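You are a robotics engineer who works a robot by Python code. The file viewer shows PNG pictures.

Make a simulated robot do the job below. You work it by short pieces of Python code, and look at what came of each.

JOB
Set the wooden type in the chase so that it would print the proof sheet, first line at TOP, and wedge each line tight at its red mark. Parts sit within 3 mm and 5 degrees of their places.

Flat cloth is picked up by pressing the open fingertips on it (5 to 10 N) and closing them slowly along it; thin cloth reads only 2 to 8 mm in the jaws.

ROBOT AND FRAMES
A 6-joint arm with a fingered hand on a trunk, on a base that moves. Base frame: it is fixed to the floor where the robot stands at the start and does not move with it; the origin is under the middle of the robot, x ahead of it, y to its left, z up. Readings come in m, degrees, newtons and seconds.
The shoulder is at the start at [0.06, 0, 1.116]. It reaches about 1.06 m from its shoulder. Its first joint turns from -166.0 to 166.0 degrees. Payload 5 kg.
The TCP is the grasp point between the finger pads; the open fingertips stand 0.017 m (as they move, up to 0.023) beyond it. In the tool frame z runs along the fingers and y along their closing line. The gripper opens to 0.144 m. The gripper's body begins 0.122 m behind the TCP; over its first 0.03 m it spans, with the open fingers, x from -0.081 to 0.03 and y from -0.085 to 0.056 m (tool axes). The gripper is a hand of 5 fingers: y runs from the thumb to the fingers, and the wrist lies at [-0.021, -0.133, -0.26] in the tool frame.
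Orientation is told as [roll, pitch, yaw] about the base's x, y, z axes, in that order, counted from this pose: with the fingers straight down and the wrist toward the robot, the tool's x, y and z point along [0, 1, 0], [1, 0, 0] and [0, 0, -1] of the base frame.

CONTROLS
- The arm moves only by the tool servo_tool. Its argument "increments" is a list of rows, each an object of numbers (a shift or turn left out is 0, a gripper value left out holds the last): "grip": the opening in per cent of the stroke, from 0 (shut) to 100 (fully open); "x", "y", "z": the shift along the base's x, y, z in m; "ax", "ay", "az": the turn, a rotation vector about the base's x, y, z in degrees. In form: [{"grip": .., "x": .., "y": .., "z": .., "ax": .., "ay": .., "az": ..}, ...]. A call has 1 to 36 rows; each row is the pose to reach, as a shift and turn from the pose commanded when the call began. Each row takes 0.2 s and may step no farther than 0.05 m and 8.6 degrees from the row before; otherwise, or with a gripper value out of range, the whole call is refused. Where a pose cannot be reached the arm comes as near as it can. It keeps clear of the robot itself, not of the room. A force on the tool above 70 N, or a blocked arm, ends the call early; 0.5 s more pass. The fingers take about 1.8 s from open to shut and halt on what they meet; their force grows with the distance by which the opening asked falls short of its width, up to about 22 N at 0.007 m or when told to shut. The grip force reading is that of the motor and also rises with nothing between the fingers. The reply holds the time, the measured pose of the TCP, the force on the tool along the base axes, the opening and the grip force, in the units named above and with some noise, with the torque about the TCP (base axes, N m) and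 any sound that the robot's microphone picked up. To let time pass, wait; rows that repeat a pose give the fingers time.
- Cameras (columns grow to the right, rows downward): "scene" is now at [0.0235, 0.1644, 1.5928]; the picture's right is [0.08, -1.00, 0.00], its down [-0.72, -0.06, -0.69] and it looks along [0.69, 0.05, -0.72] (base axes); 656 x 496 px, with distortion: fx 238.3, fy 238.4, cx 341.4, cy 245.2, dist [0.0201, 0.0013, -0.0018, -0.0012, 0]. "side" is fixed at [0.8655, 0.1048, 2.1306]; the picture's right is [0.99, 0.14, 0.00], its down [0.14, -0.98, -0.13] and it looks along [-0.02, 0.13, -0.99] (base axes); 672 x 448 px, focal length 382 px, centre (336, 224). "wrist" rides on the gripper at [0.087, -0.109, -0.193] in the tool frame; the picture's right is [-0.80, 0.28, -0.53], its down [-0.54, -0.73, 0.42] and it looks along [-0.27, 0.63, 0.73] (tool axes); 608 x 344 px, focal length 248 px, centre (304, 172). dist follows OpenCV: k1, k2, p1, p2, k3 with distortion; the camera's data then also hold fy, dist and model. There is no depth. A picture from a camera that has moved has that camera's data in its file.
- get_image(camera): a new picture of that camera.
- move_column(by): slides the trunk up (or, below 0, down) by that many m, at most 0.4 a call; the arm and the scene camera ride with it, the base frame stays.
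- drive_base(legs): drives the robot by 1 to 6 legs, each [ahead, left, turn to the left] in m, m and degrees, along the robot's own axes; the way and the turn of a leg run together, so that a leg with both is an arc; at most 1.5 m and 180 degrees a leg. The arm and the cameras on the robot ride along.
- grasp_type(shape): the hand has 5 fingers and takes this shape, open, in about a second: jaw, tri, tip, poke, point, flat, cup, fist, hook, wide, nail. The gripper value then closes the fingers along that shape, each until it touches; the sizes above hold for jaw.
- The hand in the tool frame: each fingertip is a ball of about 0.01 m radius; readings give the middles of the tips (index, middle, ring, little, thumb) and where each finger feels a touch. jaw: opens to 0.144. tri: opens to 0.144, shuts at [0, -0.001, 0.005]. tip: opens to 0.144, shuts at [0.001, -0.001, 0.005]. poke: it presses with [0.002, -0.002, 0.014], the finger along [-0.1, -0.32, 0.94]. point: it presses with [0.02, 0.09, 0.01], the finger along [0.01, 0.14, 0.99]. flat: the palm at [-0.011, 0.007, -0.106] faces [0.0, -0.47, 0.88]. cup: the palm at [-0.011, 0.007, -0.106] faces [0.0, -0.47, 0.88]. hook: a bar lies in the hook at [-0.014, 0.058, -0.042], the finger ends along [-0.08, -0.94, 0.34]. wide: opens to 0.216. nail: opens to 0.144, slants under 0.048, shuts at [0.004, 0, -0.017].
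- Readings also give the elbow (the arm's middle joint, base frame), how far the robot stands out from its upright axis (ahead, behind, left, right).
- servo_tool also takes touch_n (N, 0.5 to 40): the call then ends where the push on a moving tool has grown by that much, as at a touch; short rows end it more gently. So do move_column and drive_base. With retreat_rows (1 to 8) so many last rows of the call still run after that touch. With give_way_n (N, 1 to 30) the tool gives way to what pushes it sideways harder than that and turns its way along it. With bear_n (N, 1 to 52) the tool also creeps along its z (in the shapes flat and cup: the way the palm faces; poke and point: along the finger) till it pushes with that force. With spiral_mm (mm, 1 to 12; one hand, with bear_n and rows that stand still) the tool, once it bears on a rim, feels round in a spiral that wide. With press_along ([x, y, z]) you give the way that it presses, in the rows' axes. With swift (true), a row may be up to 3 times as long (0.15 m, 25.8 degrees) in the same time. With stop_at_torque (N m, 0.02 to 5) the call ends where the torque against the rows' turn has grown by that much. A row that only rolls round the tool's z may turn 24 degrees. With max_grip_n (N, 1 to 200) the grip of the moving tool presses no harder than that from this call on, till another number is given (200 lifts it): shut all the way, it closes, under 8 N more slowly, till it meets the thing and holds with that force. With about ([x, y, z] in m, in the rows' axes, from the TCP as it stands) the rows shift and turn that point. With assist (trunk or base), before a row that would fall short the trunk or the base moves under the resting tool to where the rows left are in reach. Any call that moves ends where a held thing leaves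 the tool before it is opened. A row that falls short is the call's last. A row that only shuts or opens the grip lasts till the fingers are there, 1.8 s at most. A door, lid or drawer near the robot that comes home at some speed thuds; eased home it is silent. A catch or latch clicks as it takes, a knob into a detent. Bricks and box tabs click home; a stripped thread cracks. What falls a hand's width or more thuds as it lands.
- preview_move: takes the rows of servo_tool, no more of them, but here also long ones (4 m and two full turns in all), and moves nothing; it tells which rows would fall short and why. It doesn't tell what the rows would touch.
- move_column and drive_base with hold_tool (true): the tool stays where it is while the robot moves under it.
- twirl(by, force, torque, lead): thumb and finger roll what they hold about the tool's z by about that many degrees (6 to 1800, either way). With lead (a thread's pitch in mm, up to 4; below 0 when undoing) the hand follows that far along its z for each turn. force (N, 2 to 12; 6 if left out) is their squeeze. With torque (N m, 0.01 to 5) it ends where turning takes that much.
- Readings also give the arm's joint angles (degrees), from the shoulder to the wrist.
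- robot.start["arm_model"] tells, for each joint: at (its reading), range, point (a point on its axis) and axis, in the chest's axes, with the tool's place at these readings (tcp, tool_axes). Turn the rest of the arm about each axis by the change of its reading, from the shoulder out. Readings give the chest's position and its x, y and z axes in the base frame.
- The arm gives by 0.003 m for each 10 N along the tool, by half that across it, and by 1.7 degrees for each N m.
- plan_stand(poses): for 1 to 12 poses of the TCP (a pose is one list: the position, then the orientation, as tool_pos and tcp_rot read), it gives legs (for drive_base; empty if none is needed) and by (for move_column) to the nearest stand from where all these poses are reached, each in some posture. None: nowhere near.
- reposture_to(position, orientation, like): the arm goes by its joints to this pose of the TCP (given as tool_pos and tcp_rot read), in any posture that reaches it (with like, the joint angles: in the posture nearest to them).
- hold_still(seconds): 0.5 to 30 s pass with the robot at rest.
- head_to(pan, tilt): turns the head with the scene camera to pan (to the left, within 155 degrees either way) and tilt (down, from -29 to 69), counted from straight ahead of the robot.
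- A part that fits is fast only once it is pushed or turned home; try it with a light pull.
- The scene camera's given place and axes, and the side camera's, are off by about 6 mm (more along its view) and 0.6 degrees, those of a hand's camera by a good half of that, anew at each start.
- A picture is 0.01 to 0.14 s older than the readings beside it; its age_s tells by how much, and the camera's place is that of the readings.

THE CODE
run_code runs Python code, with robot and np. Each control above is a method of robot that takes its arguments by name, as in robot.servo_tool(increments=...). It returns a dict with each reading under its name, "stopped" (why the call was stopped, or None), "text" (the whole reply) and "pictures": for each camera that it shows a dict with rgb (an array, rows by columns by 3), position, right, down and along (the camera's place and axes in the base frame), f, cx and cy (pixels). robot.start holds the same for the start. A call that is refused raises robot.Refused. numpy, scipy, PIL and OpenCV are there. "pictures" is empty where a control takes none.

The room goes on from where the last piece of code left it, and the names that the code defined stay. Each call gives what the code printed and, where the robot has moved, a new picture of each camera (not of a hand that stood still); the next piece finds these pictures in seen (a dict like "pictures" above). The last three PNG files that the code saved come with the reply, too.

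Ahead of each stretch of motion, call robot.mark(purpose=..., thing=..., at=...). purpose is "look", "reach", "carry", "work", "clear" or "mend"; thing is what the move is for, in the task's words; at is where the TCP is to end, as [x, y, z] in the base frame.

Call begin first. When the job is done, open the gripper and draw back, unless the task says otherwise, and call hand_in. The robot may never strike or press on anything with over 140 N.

Request:
begin()

```text
The code runs in /workdir/runs/start0.
time: 0.0
tool_pos: [0.1566, 0.3952, 1.169]
tcp_rot: [-0.1, -0.1, 0.1]
contact_force: [0.0, 0.4, -1.1]
wrist_torque: [-0.01, 0.01, -0.03]
grip_width: 0.1437
finger_force: 0.2
shape: jaw
fingertips: [[0.0084, 0.081, 0.0051], [-0.0165, 0.0826, 0.0056], [-0.0392, 0.0826, 0.0002], [-0.0613, 0.0803, -0.0259], [0.0001, -0.0835, 0.0029]]
joint angles: [-95.6, -12.2, 0.0, 113.2, -68.6, 101.9, 69.5]
elbow: [0.0632, -0.0379, 1.4705]
trunk travel left (down, up): [-0.525, 0.065]
robot x, y, heading: [0.0006, -0.0028, 0.0]
stands out: [0.319, 0.319, 0.5, 0.319]
chest position: [0.0002, 0.0013, 1.1164]
chest axes: [[1.0, 0.0, 0.0003], [0.0, 1.0, -0.0012], [-0.0003, 0.0012, 1.0]]
head pan, tilt: [4.5, 46.4]
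at 0 s; pictures: scene, wrist, side
```

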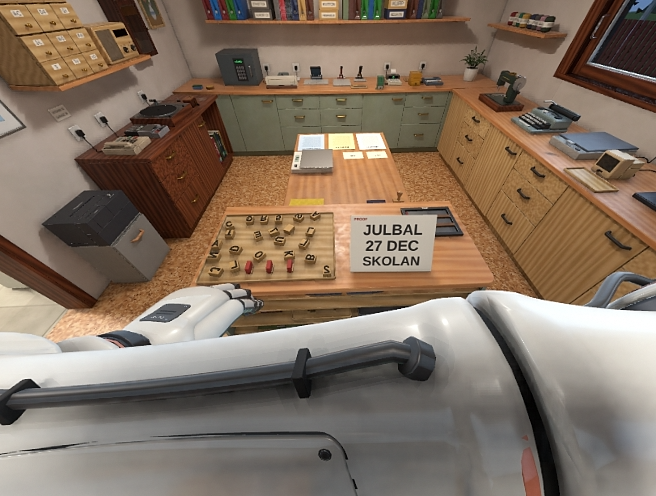

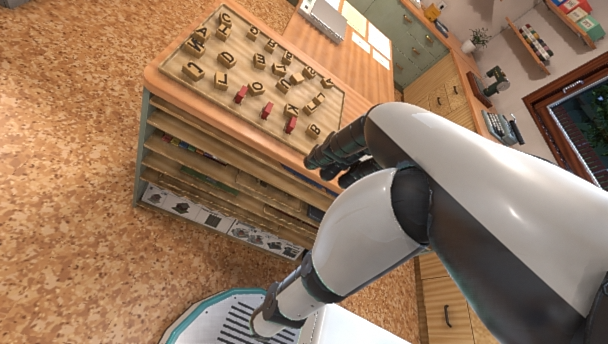

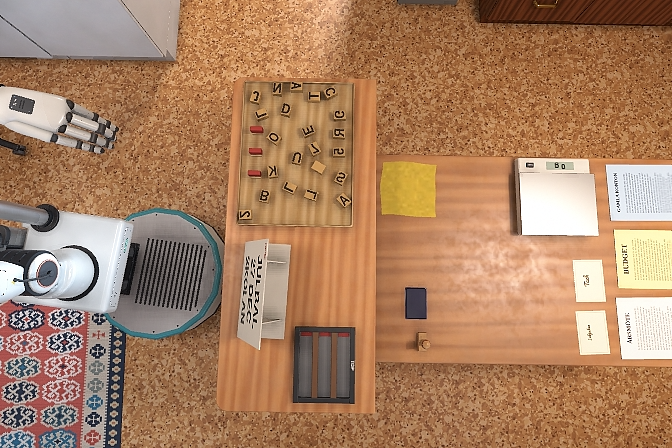

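```python
import cv2, json
from PIL import Image
print(robot.start.keys())
for k,v in robot.start.items():
    if k not in('pictures','text'): print(k,v)
P=robot.start['pictures']
for c,p in P.items():
    print(c,{k:v for k,v in p.items() if k!='rgb'},p['rgb'].shape)
def crop(p,box,s,name):
    im=p['rgb'] if isinstance(p,dict) else p
    x0,y0,x1,y1=box
    o=cv2.resize(np.ascontiguousarray(im[y0:y1,x0:x1]),None,fx=s,fy=s,interpolation=cv2.INTER_CUBIC)
    Image.fromarray(o).save(name)
crop(P['side'],(225,70,385,235),6,'a.png')
crop(P['side'],(225,230,385,420),6,'b.png')
crop(P['scene'],(185,190,505,300),4,'c.png')
```

```text
dict_keys(['stopped', 'text', 'time', 'tool_pos', 'tcp_rot', 'contact_force', 'wrist_torque', 'grip_width', 'finger_force', 'shape', 'fingertips', 'joint angles', 'elbow', 'trunk travel left (down, up)', 'robot x, y, heading', 'stands out', 'chest position', 'chest axes', 'head pan, tilt', 'pictures', 'arm_model'])
stopped None
time 0.0
tool_pos [0.1566, 0.3952, 1.169]
tcp_rot [-0.1, -0.1, 0.1]
contact_force [0.0, 0.4, -1.1]
wrist_torque [-0.01, 0.01, -0.03]
grip_width 0.1437
finger_force 0.2
shape jaw
fingertips [[0.0084, 0.081, 0.0051], [-0.0165, 0.0826, 0.0056], [-0.0392, 0.0826, 0.0002], [-0.0613, 0.0803, -0.0259], [0.0001, -0.0835, 0.0029]]
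joint angles [-95.6, -12.2, 0.0, 113.2, -68.6, 101.9, 69.5]
elbow [0.0632, -0.0379, 1.4705]
trunk travel left (down, up) [-0.525, 0.065]
robot x, y, heading [0.0006, -0.0028, 0.0]
stands out [0.319, 0.319, 0.5, 0.319]
chest position [0.0002, 0.0013, 1.1164]
chest axes [[1.0, 0.0, 0.0003], [0.0, 1.0, -0.0012], [-0.0003, 0.0012, 1.0]]
head pan, tilt [4.5, 46.4]
arm_model {'at': [-95.59, -12.19, 0.0, 113.25, -68.58, 101.87, 69.48], 'range': [[-164.0, 164.0], [-84.0, 118.0], [0.0, 0.0], [2.0, 147.0], [-164.0, 164.0], [-164.0, 164.0], [-172.0, 172.0]], 'point': [[0.0603, -0.0011, -0.1714], [0.0604, -0.0014, 0.0002], [0.0626, -0.0238, 0.1039], [0.064, -0.038, 0.3542], [0.0507, 0.0977, 0.3676], [0.024, 0.3702, 0.3144], [0.0661, 0.3703, 0.2585]], 'axis': [[-0.0003, 0.0012, -1.0], [-0.9952, -0.0975, 0.0002], [0.0, 0.0, 0.0], [-0.9952, -0.0975, 0.0002], [-0.0957, 0.977, -0.1906], [-0.3478, 0.3049, -0.8866], [0.6008, 0.0011, -0.7994]], 'slides': [False, False, False, False, False, False, False], 'tcp': [0.157, 0.3919, 0.0541], 'tool_axes': [[0.0002, 1.0, 0.0015], [1.0, -0.0002, -0.0013], [-0.0013, 0.0015, -1.0]]}
scene {'position': array([0.0235, 0.1644, 1.5928]), 'right': array([ 0.079 , -0.9969,  0.0012]), 'down': array([-0.7212, -0.058 , -0.6903]), 'along': array([ 0.6882,  0.0536, -0.7235]), 'f': 238.3, 'cx': 341.4, 'cy': 245.2, 'fy': 238.4, 'dist': array([ 0.0201,  0.0013, -0.0018, -0.0012,  0.    ]), 'model': 'radial', 'age_s': 0.02} (496, 656, 3)
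wrist {'position': array([0.0472, 0.4834, 1.3624]), 'right': array([ 0.2844, -0.7955,  0.535 ]), 'down': array([-0.7268, -0.5428, -0.4208]), 'along': array([ 0.6251, -0.2692, -0.7326]), 'f': 248.2, 'cx': 304.0, 'cy': 172.0, 'age_s': 0.018} (344, 608, 3)
side {'position': array([0.8655, 0.1048, 2.1306]), 'right': array([0.9904, 0.138 , 0.    ]), 'down': array([ 0.1367, -0.9816, -0.1335]), 'along': array([-0.0184,  0.1322, -0.991 ]), 'f': 382.0, 'cx': 336.0, 'cy': 224.0, 'age_s': 0.102} (448, 672, 3)
at 0 s; pictures: a.png, b.png, c.png
```

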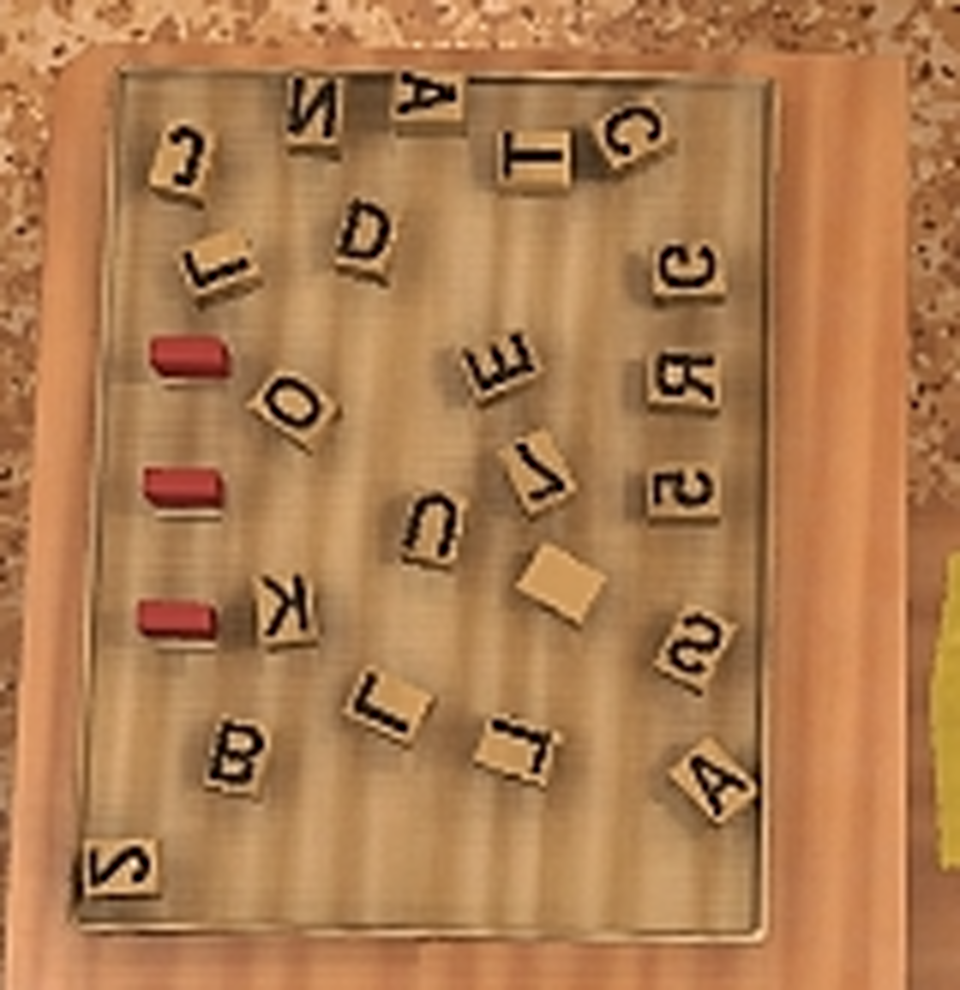

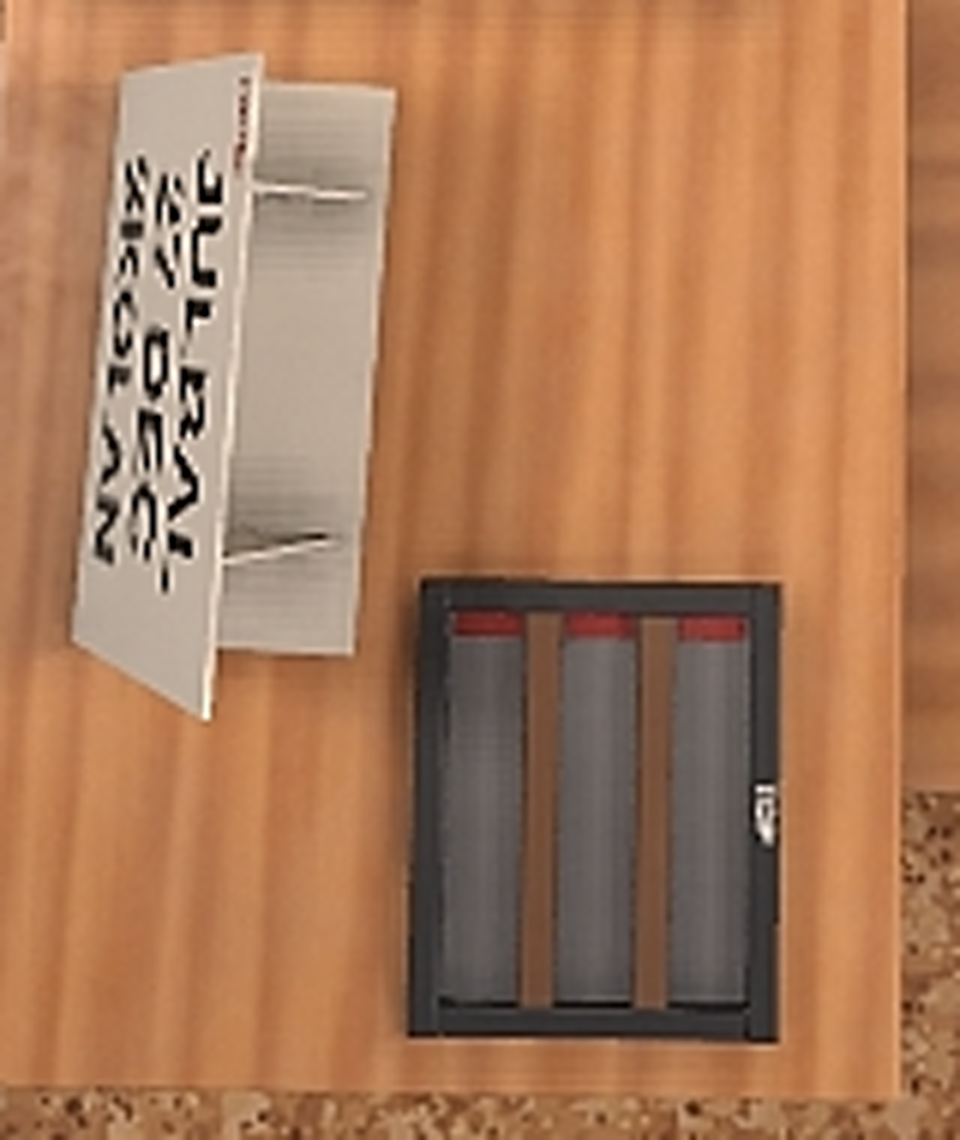

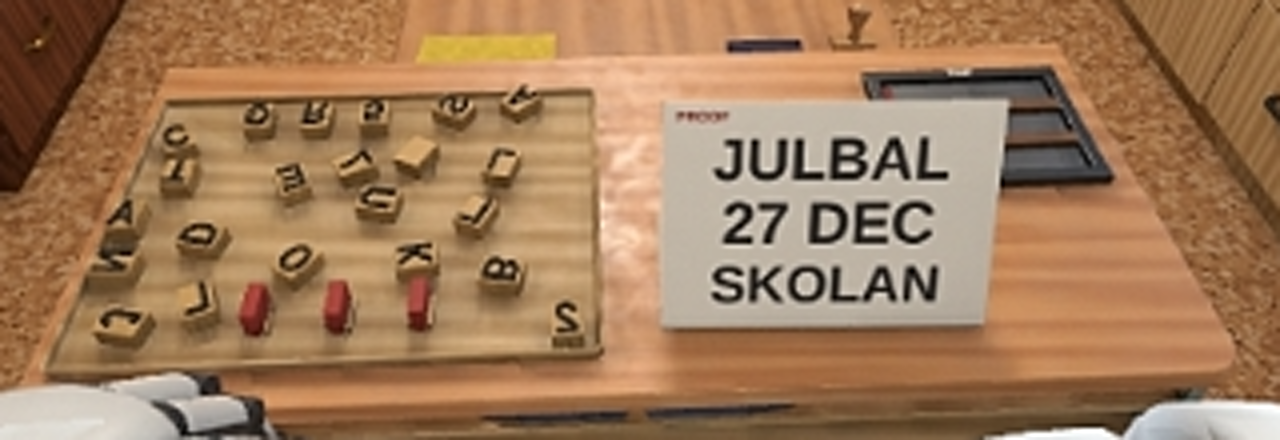

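```python
def avg(cam,n=8):
    ps=[robot.get_image(camera=cam)['pictures'][cam] for _ in range(n)]
    p=dict(ps[-1]); p['rgb']=np.clip(np.mean([q['rgb'].astype(float) for q in ps],0)+.5,0,255).astype(np.uint8)
    for k in('position','right','down','along'): p[k]=np.mean([q[k] for q in ps],0)
    return p
S0=avg('side',12); C0=avg('scene',12); W0=avg('wrist',12)
def crop(p,box,s,name):
    im=p['rgb'] if isinstance(p,dict) else p
    x0,y0,x1,y1=box
    o=cv2.resize(np.ascontiguousarray(im[y0:y1,x0:x1]),None,fx=s,fy=s,interpolation=cv2.INTER_LANCZOS4)
    Image.fromarray(o).save(name)
crop(S0,(230,75,365,235),7,'a.png')
crop(C0,(190,200,345,290),8,'b.png')
crop(W0,(140,0,360,170),6,'c.png')
print(robot.start['text'])
```

```text
time: 0.0
tool_pos: [0.1566, 0.3952, 1.169]
tcp_rot: [-0.1, -0.1, 0.1]
contact_force: [0.0, 0.4, -1.1]
wrist_torque: [-0.01, 0.01, -0.03]
grip_width: 0.1437
finger_force: 0.2
shape: jaw
fingertips: [[0.0084, 0.081, 0.0051], [-0.0165, 0.0826, 0.0056], [-0.0392, 0.0826, 0.0002], [-0.0613, 0.0803, -0.0259], [0.0001, -0.0835, 0.0029]]
joint angles: [-95.6, -12.2, 0.0, 113.2, -68.6, 101.9, 69.5]
elbow: [0.0632, -0.0379, 1.4705]
trunk travel left (down, up): [-0.525, 0.065]
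robot x, y, heading: [0.0006, -0.0028, 0.0]
stands out: [0.319, 0.319, 0.5, 0.319]
chest position: [0.0002, 0.0013, 1.1164]
chest axes: [[1.0, 0.0, 0.0003], [0.0, 1.0, -0.0012], [-0.0003, 0.0012, 1.0]]
head pan, tilt: [4.5, 46.4]
at 0 s; pictures: a.png, b.png, c.png
```

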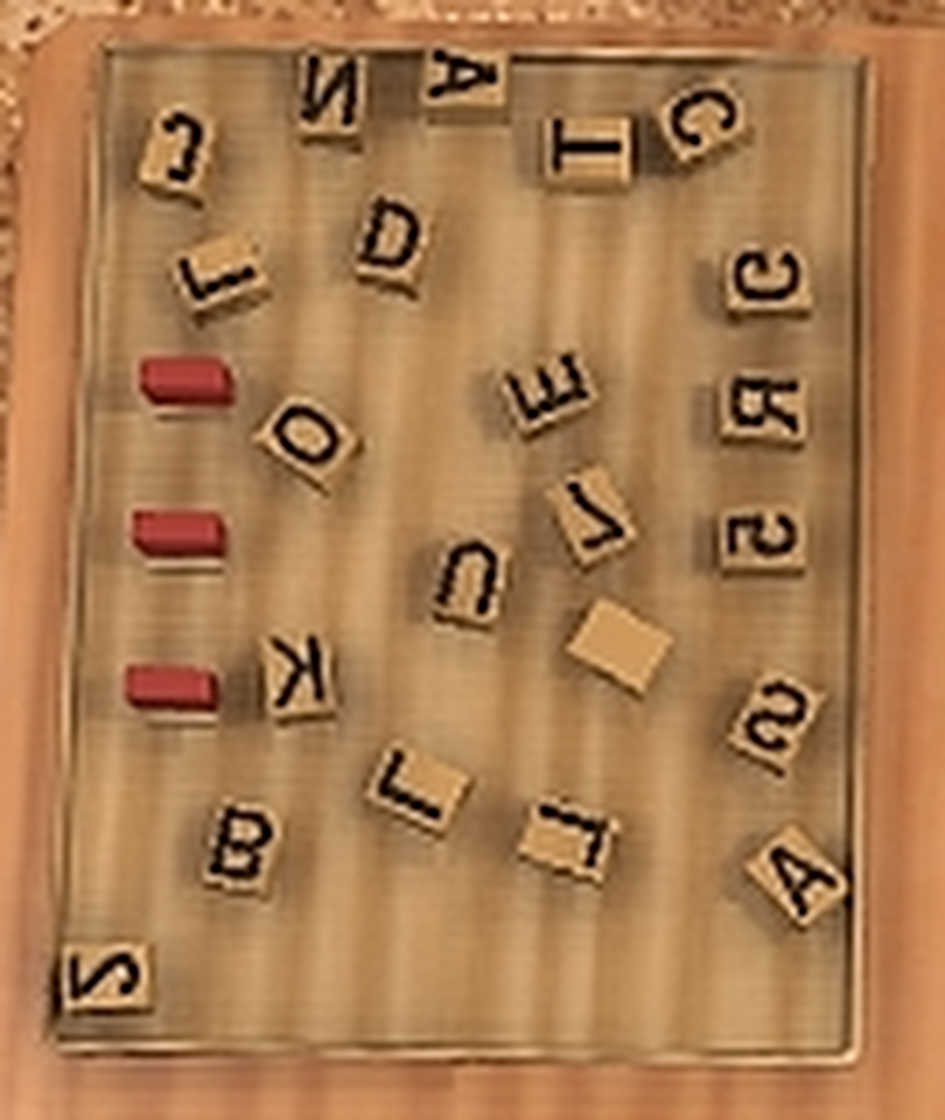

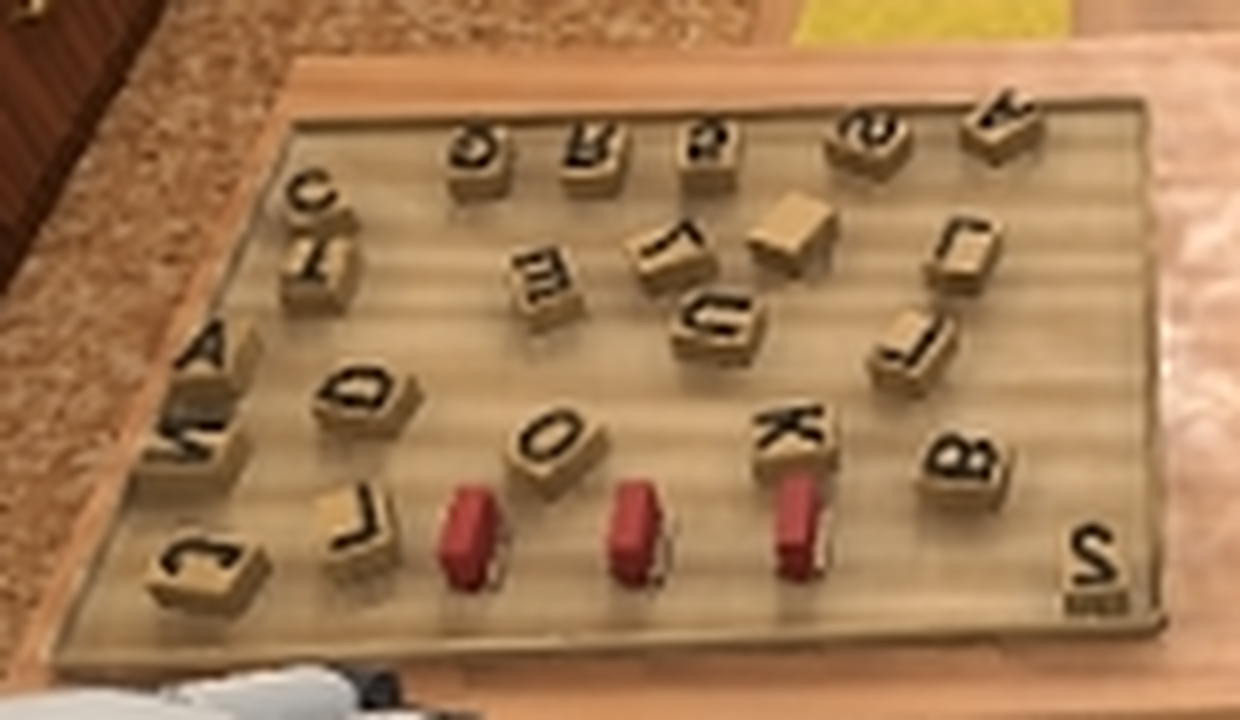

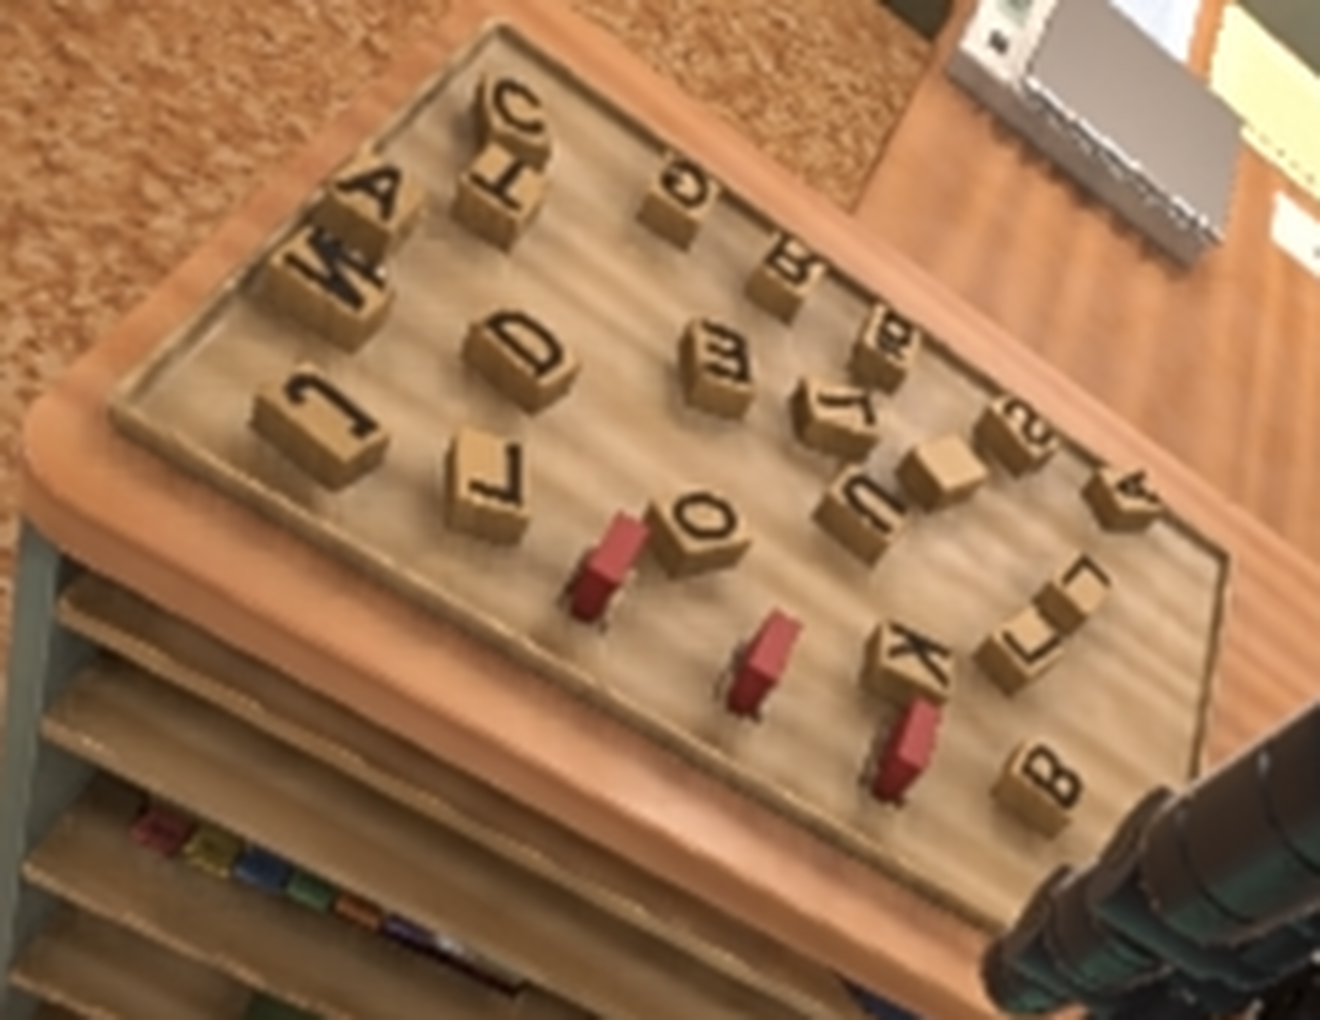

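```python
def ray(p,u,v):
    if 'dist' in p:
        K=np.array([[p['f'],0,p['cx']],[0,p.get('fy',p['f']),p['cy']],[0,0,1]])
        x,y=cv2.undistortPoints(np.array([[[u,v]]],float),K,np.array(p['dist'],float))[0,0]
    else: x,y=(u-p['cx'])/p['f'],(v-p['cy'])/p['f']
    d=x*np.array(p['right'])+y*np.array(p['down'])+np.array(p['along'])
    return np.array(p['position']),d/np.linalg.norm(d)
def proj(p,X):
    X=np.atleast_2d(X)-p['position']
    c=np.stack([X@p['right'],X@p['down'],X@p['along']],-1)
    x=c[:,0]/c[:,2];y=c[:,1]/c[:,2]
    if 'dist' in p:
        k1,k2,p1,p2,k3=p['dist'];r2=x*x+y*y;g=1+k1*r2+k2*r2**2+k3*r2**3
        x,y=x*g+2*p1*x*y+p2*(r2+2*x*x),y*g+p1*(r2+2*y*y)+2*p2*x*y
    return np.stack([x*p['f']+p['cx'],y*p.get('fy',p['f'])+p['cy']],-1)
def onz(p,u,v,z):
    o,d=ray(p,u,v);return o+d*(z-o[2])/d[2]
def tri(rs):
    A=np.zeros((3,3));b=np.zeros(3)
    for o,d in rs:
        M=np.eye(3)-np.outer(d,d);A+=M;b+=M@o
    X=np.linalg.solve(A,b)
    return X,[np.linalg.norm(np.cross(X-o,d)) for o,d in rs]
def un(pt,box,s): return (box[0]+(pt[0]+.5)/s-.5, box[1]+(pt[1]+.5)/s-.5)
obs={'J':((182,150),(200,555),(325,400)),'N':((330,90),(185,435),(325,268)),'A1':((465,75),(203,345),(370,190)),
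'T':((587,143),(315,258),(505,178)),'C':((703,118),(312,190),(518,108)),'L1':((215,270),(352,512),(492,470)),
'D':((390,235),(358,385),(525,340)),'G':((767,275),(473,148),(685,187)),'R':((765,403),(590,145),(790,260)),'5':((760,535),(705,140),(888,330)),
'E':((545,385),(540,272),(722,352)),'O':((306,435),(552,435),(705,515)),'U':((470,578),(715,312),(870,500)),'K':((298,670),(792,422),(915,652)),'B':((242,843),(962,458),(1052,775)),
'sp':((620,643),(792,222),(945,462))}
np.set_printoptions(precision=4,suppress=True)
for k,(a,b,c) in obs.items():
    rs=[ray(S0,*un(a,(230,75),7)),ray(C0,*un(b,(190,200),8)),ray(W0,*un(c,(140,0),6))]
    X,e=tri(rs);print(k,X,np.round(e,4),tri(rs[:2])[0],tri(rs[1:])[0])
```

```text
J [0.515  0.6624 0.9085] [0.0017 0.0049 0.0038] [0.5156 0.6582 0.9143] [0.5323 0.673  0.8893]
N [0.5815 0.7018 0.9077] [0.0027 0.0075 0.0057] [0.5822 0.6958 0.917 ] [0.6093 0.7183 0.8802]
A1 [0.6438 0.7201 0.9043] [0.0022 0.0058 0.0049] [0.644  0.7159 0.9124] [0.664  0.7314 0.8861]
T [0.7083 0.6907 0.9067] [0.0037 0.006  0.0046] [0.7081 0.6871 0.9142] [0.7304 0.7    0.8885]
C [0.7615 0.7129 0.9054] [0.0026 0.0051 0.0044] [0.761  0.7096 0.9125] [0.7807 0.7213 0.8907]
L1 [0.5414 0.6036 0.909 ] [0.0023 0.0067 0.0053] [0.5422 0.5989 0.918 ] [0.5609 0.6124 0.8883]
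D [0.6212 0.6324 0.9077] [0.0024 0.0058 0.0045] [0.6215 0.6287 0.9153] [0.64   0.6404 0.8903]
G [0.8029 0.6382 0.905 ] [0.0025 0.0052 0.005 ] [0.8023 0.6358 0.9125] [0.8184 0.6429 0.8937]
R [0.8109 0.5756 0.9052] [0.0017 0.0052 0.0044] [0.81   0.5726 0.9127] [0.8293 0.5804 0.8922]
5 [0.818  0.5128 0.906 ] [0.0023 0.0062 0.0054] [0.8164 0.5083 0.9151] [0.8422 0.5185 0.8895]
E [0.706  0.5694 0.9074] [0.0018 0.0059 0.0048] [0.7056 0.5658 0.9156] [0.7249 0.5751 0.8921]
O [0.5973 0.5284 0.9087] [0.002  0.005  0.0038] [0.5974 0.5253 0.9152] [0.6126 0.5326 0.8941]
U [0.685  0.472  0.9071] [0.002  0.0056 0.0048] [0.6845 0.4684 0.9153] [0.7024 0.4757 0.8929]
K [0.6123 0.416  0.9082] [0.0023 0.0066 0.0056] [0.6122 0.4123 0.9179] [0.63   0.4184 0.892 ]
B [0.5991 0.3306 0.9078] [0.0017 0.0046 0.004 ] [0.5989 0.3285 0.9147] [0.6101 0.3307 0.8975]
sp [0.7594 0.4509 0.9026] [0.0018 0.006  0.005 ] [0.7585 0.4477 0.9112] [0.779  0.4538 0.888 ]
at 0 s; pictures: none, as the robot has not moved
```

```python
def ortho(p,xr,yr,z,res=0.0005,interp=cv2.INTER_CUBIC):
    # picture: up=+x, left=+y
    xs=np.arange(xr[1],xr[0],-res);ys=np.arange(yr[1],yr[0],-res)
    X,Y=np.meshgrid(xs,ys,indexing='ij')
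    uv=proj(p,np.stack([X.ravel(),Y.ravel(),np.full(X.size,z)],-1)).astype(np.float32)
    return cv2.remap(p['rgb'],uv[:,0].reshape(X.shape),uv[:,1].reshape(X.shape),interp)
def grid(im,xr,yr,res,step=0.05):
    im=im.copy()
    for x in np.arange(np.ceil(xr[0]/step)*step,xr[1],step):
        r=int(round((xr[1]-x)/res));cv2.line(im,(0,r),(12,r),(0,255,255),1);cv2.putText(im,'%.3f'%x,(14,r+4),0,.4,(0,255,255),1)
    for y in np.arange(np.ceil(yr[0]/step)*step,yr[1],step):
        c=int(round((yr[1]-y)/res));cv2.line(im,(c,0),(c,12),(0,255,255),1);cv2.putText(im,'%.3f'%y,(c-18,24),0,.4,(0,255,255),1)
    return im
def sv(im,n): Image.fromarray(im).save(n)
xr,yr=(0.42,1.05),(-0.45,0.8)
sv(grid(ortho(S0,xr,yr,0.885,0.001),xr,yr,.001),'a.png')
crop(S0,(285,318,365,410),11,'b.png')
crop(C0,(390,198,475,248),14,'c.png')
```

```text
at 0 s; pictures: a.png, b.png, c.png
```

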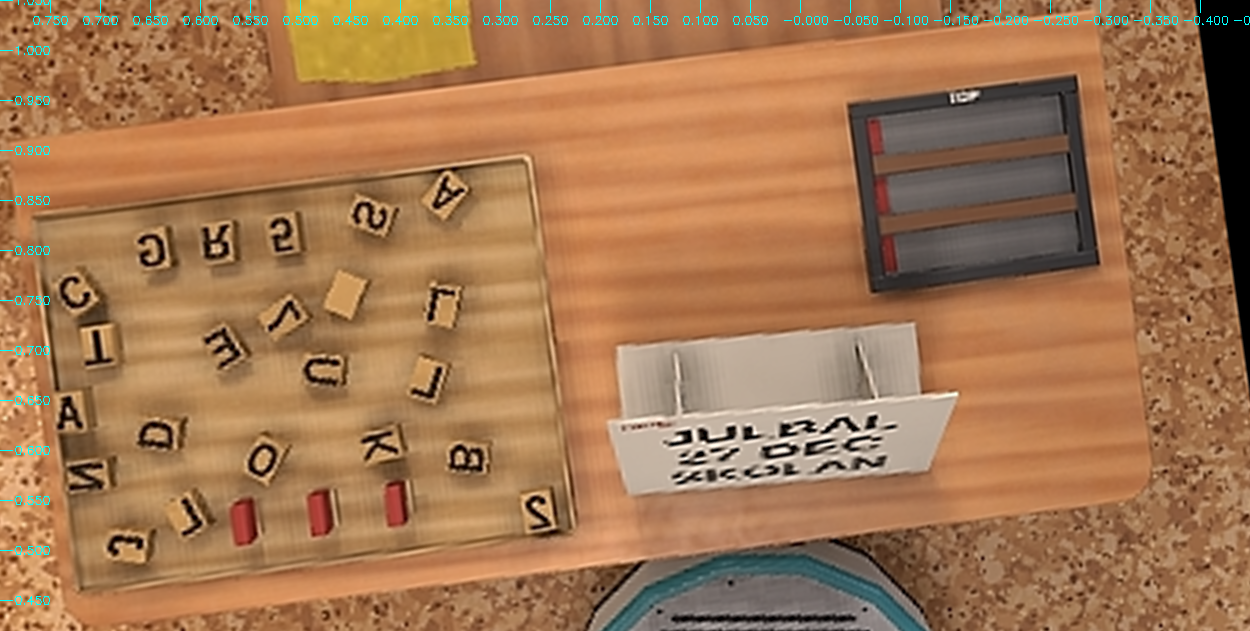

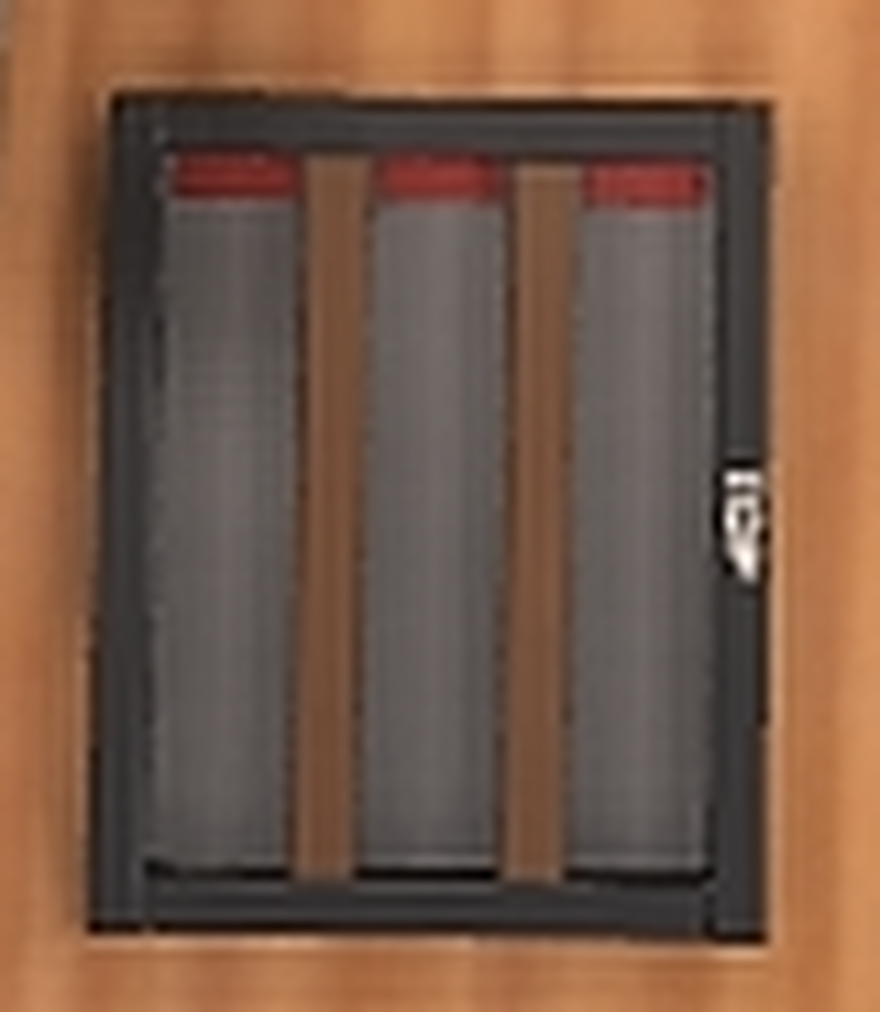

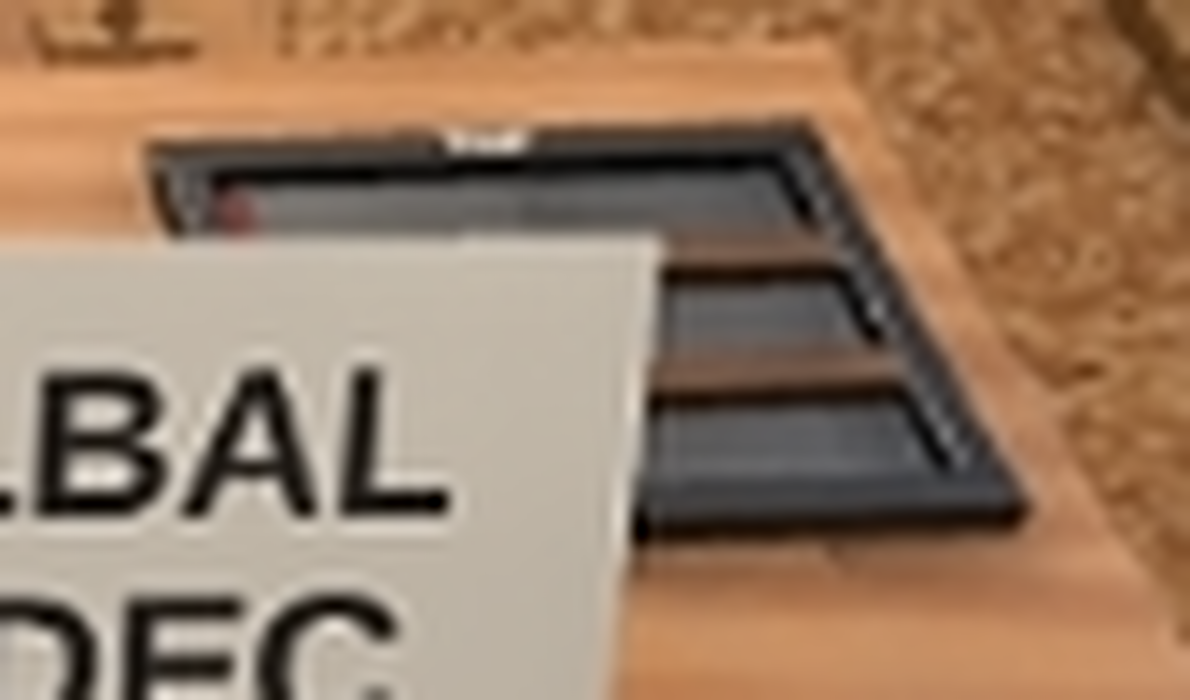

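```python
def T2(a,b,sa,sb,ba,bb): return tri([ray(S0,*un(a,ba,sa)),ray(C0,*un(b,bb,sb))])
print('stand top L',T2((262,55),(662,100),6,4,(225,230),(185,190)))
print('stand top R',T2((210,720),(1008,100),6,4,(225,230),(185,190)))
print('stand bot L',T2((122,75),(662,327),6,4,(225,230),(185,190)))
print('stand bot R',T2((73,638),(983,324),6,4,(225,230),(185,190)))
print('chase far L',T2((772,103),(145,146),11,14,(285,318),(390,198)))
print('chase far R',T2((768,942),(812,118),11,14,(285,318),(390,198)))
print('chase near R',T2((88,935),(1030,505),11,14,(285,318),(390,198)))
print('tray near R',T2((57,1050),(1163,622),7,8,(230,75),(190,200)))
print('tray far R',T2((858,1060),(1146,100),7,8,(230,75),(190,200)))
print('tray far L',T2((868,58),(290,122),7,8,(230,75),(190,200)))
print('tray near L',T2((103,48),(50,662),7,8,(230,75),(190,200)))
from scipy.spatial.transform import Rotation as Rot
AM=robot.start['arm_model']
J=[0,1,3,4,5,6]
q0=np.array(AM['at'])[J];PT=np.array(AM['point'])[J];AX=np.array(AM['axis'])[J];RG=np.array(AM['range'])[J]
AX=AX/np.linalg.norm(AX,axis=1)[:,None]
R0=np.array([[0,1,0],[1,0,0],[0,0,-1.]]).T
def rodr(a,t):
    K=np.array([[0,-a[2],a[1]],[a[2],0,-a[0]],[-a[1],a[0],0]]);return np.eye(3)+np.sin(t)*K+(1-np.cos(t))*K@K
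def fk(q,full=False):
    R=np.eye(3);t=np.zeros(3);pts=[];axs=[]
    for i in range(6):
        pts.append(R@PT[i]+t);axs.append(R@AX[i])
        Ri=rodr(AX[i],np.radians(q[i]-q0[i]));ti=PT[i]-Ri@PT[i]
        t=R@ti+t;R=R@Ri
    p=R@np.array(AM['tcp'])+t;Rt=R@np.array(AM['tool_axes']).T
    return (p,Rt,np.array(pts),np.array(axs)) if full else (p,Rt)
def Rtool(rpy): return Rot.from_euler('xyz',rpy,degrees=True).as_matrix()@R0
def ik(p,R,q,it=40):
    q=np.array(q,float)
    for _ in range(it):
        pp,RR,pts,axs=fk(q,True)
        e=np.r_[p-pp,0.3*Rot.from_matrix(R@RR.T).as_rotvec()]
        if np.linalg.norm(e)<1e-4: break
        Jm=np.r_[np.cross(axs,pp-pts).T,0.3*axs.T]
        dq=Jm.T@np.linalg.solve(Jm@Jm.T+1e-4*np.eye(6),e)
        dq=np.degrees(dq);m=np.abs(dq).max()
        if m>15:dq*=15/m
        q=np.clip(q+dq,RG[:,0],RG[:,1])
    return q,np.linalg.norm(e)
print(fk(q0))
```

```text
stand top L (array([0.665 , 0.1817, 1.0726]), [np.float64(0.0027683807835483993), np.float64(0.002768380783548403)])
stand top R (array([ 0.6906, -0.1153,  1.0711]), [np.float64(0.0031618557347140655), np.float64(0.0031618557347140408)])
stand bot L (array([0.558 , 0.172 , 0.8944]), [np.float64(0.0017362552488456977), np.float64(0.0017362552488456185)])
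stand bot R (array([ 0.5837, -0.1219,  0.8961]), [np.float64(0.0025357708699266157), np.float64(0.0025357708699267653)])
chase far L (array([ 0.9461, -0.0429,  0.9   ]), [np.float64(0.0026980189503377433), np.float64(0.0026980189503376987)])
chase far R (array([ 0.9748, -0.2673,  0.9031]), [np.float64(0.0025463571989893315), np.float64(0.002546357198989503)])
chase near R (array([ 0.7881, -0.291 ,  0.9018]), [np.float64(0.003376535946149946), np.float64(0.0033765359461499587)])
tray near R (array([0.5255, 0.2249, 0.8965]), [np.float64(0.001552188526287315), np.float64(0.0015521885262872264)])
tray far R (array([0.8956, 0.2715, 0.8957]), [np.float64(0.0011938530708362719), np.float64(0.0011938530708362415)])
tray far L (array([0.8355, 0.7595, 0.8956]), [np.float64(0.0024058259707021366), np.float64(0.0024058259707019337)])
tray near L (array([0.465 , 0.7098, 0.8989]), [np.float64(0.0037950038008161264), np.float64(0.0037950038008157942)])
(array([0.157 , 0.3919, 0.0541]), array([[ 0.0002,  1.    , -0.0013],
       [ 1.    , -0.0002,  0.0015],
       [ 0.0015, -0.0013, -1.    ]]))
at 0 s; pictures: none, as the robot has not moved
```

```python
xr,yr=(0.46,0.90),(0.21,0.77)
sv(grid(ortho(S0,xr,yr,0.908,0.0004,cv2.INTER_LANCZOS4),xr,yr,.0004),'a.png')
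sv(grid(ortho(C0,xr,yr,0.912,0.0004,cv2.INTER_LANCZOS4),xr,yr,.0004),'b.png')
sv(grid(ortho(W0,xr,yr,0.905,0.0004,cv2.INTER_LANCZOS4),xr,yr,.0004),'c.png')
from PIL import ImageFont
for f in ['LiberationSans-Bold.ttf','DejaVuSans-Bold.ttf','Arial Bold.ttf','FreeSansBold.ttf']:
    try: print(f,ImageFont.truetype(f,40).getname())
    except Exception as e: print(f,e)
```

```text
LiberationSans-Bold.ttf cannot open resource
DejaVuSans-Bold.ttf cannot open resource
Arial Bold.ttf cannot open resource
FreeSansBold.ttf cannot open resource
at 0 s; pictures: a.png, b.png, c.png
```

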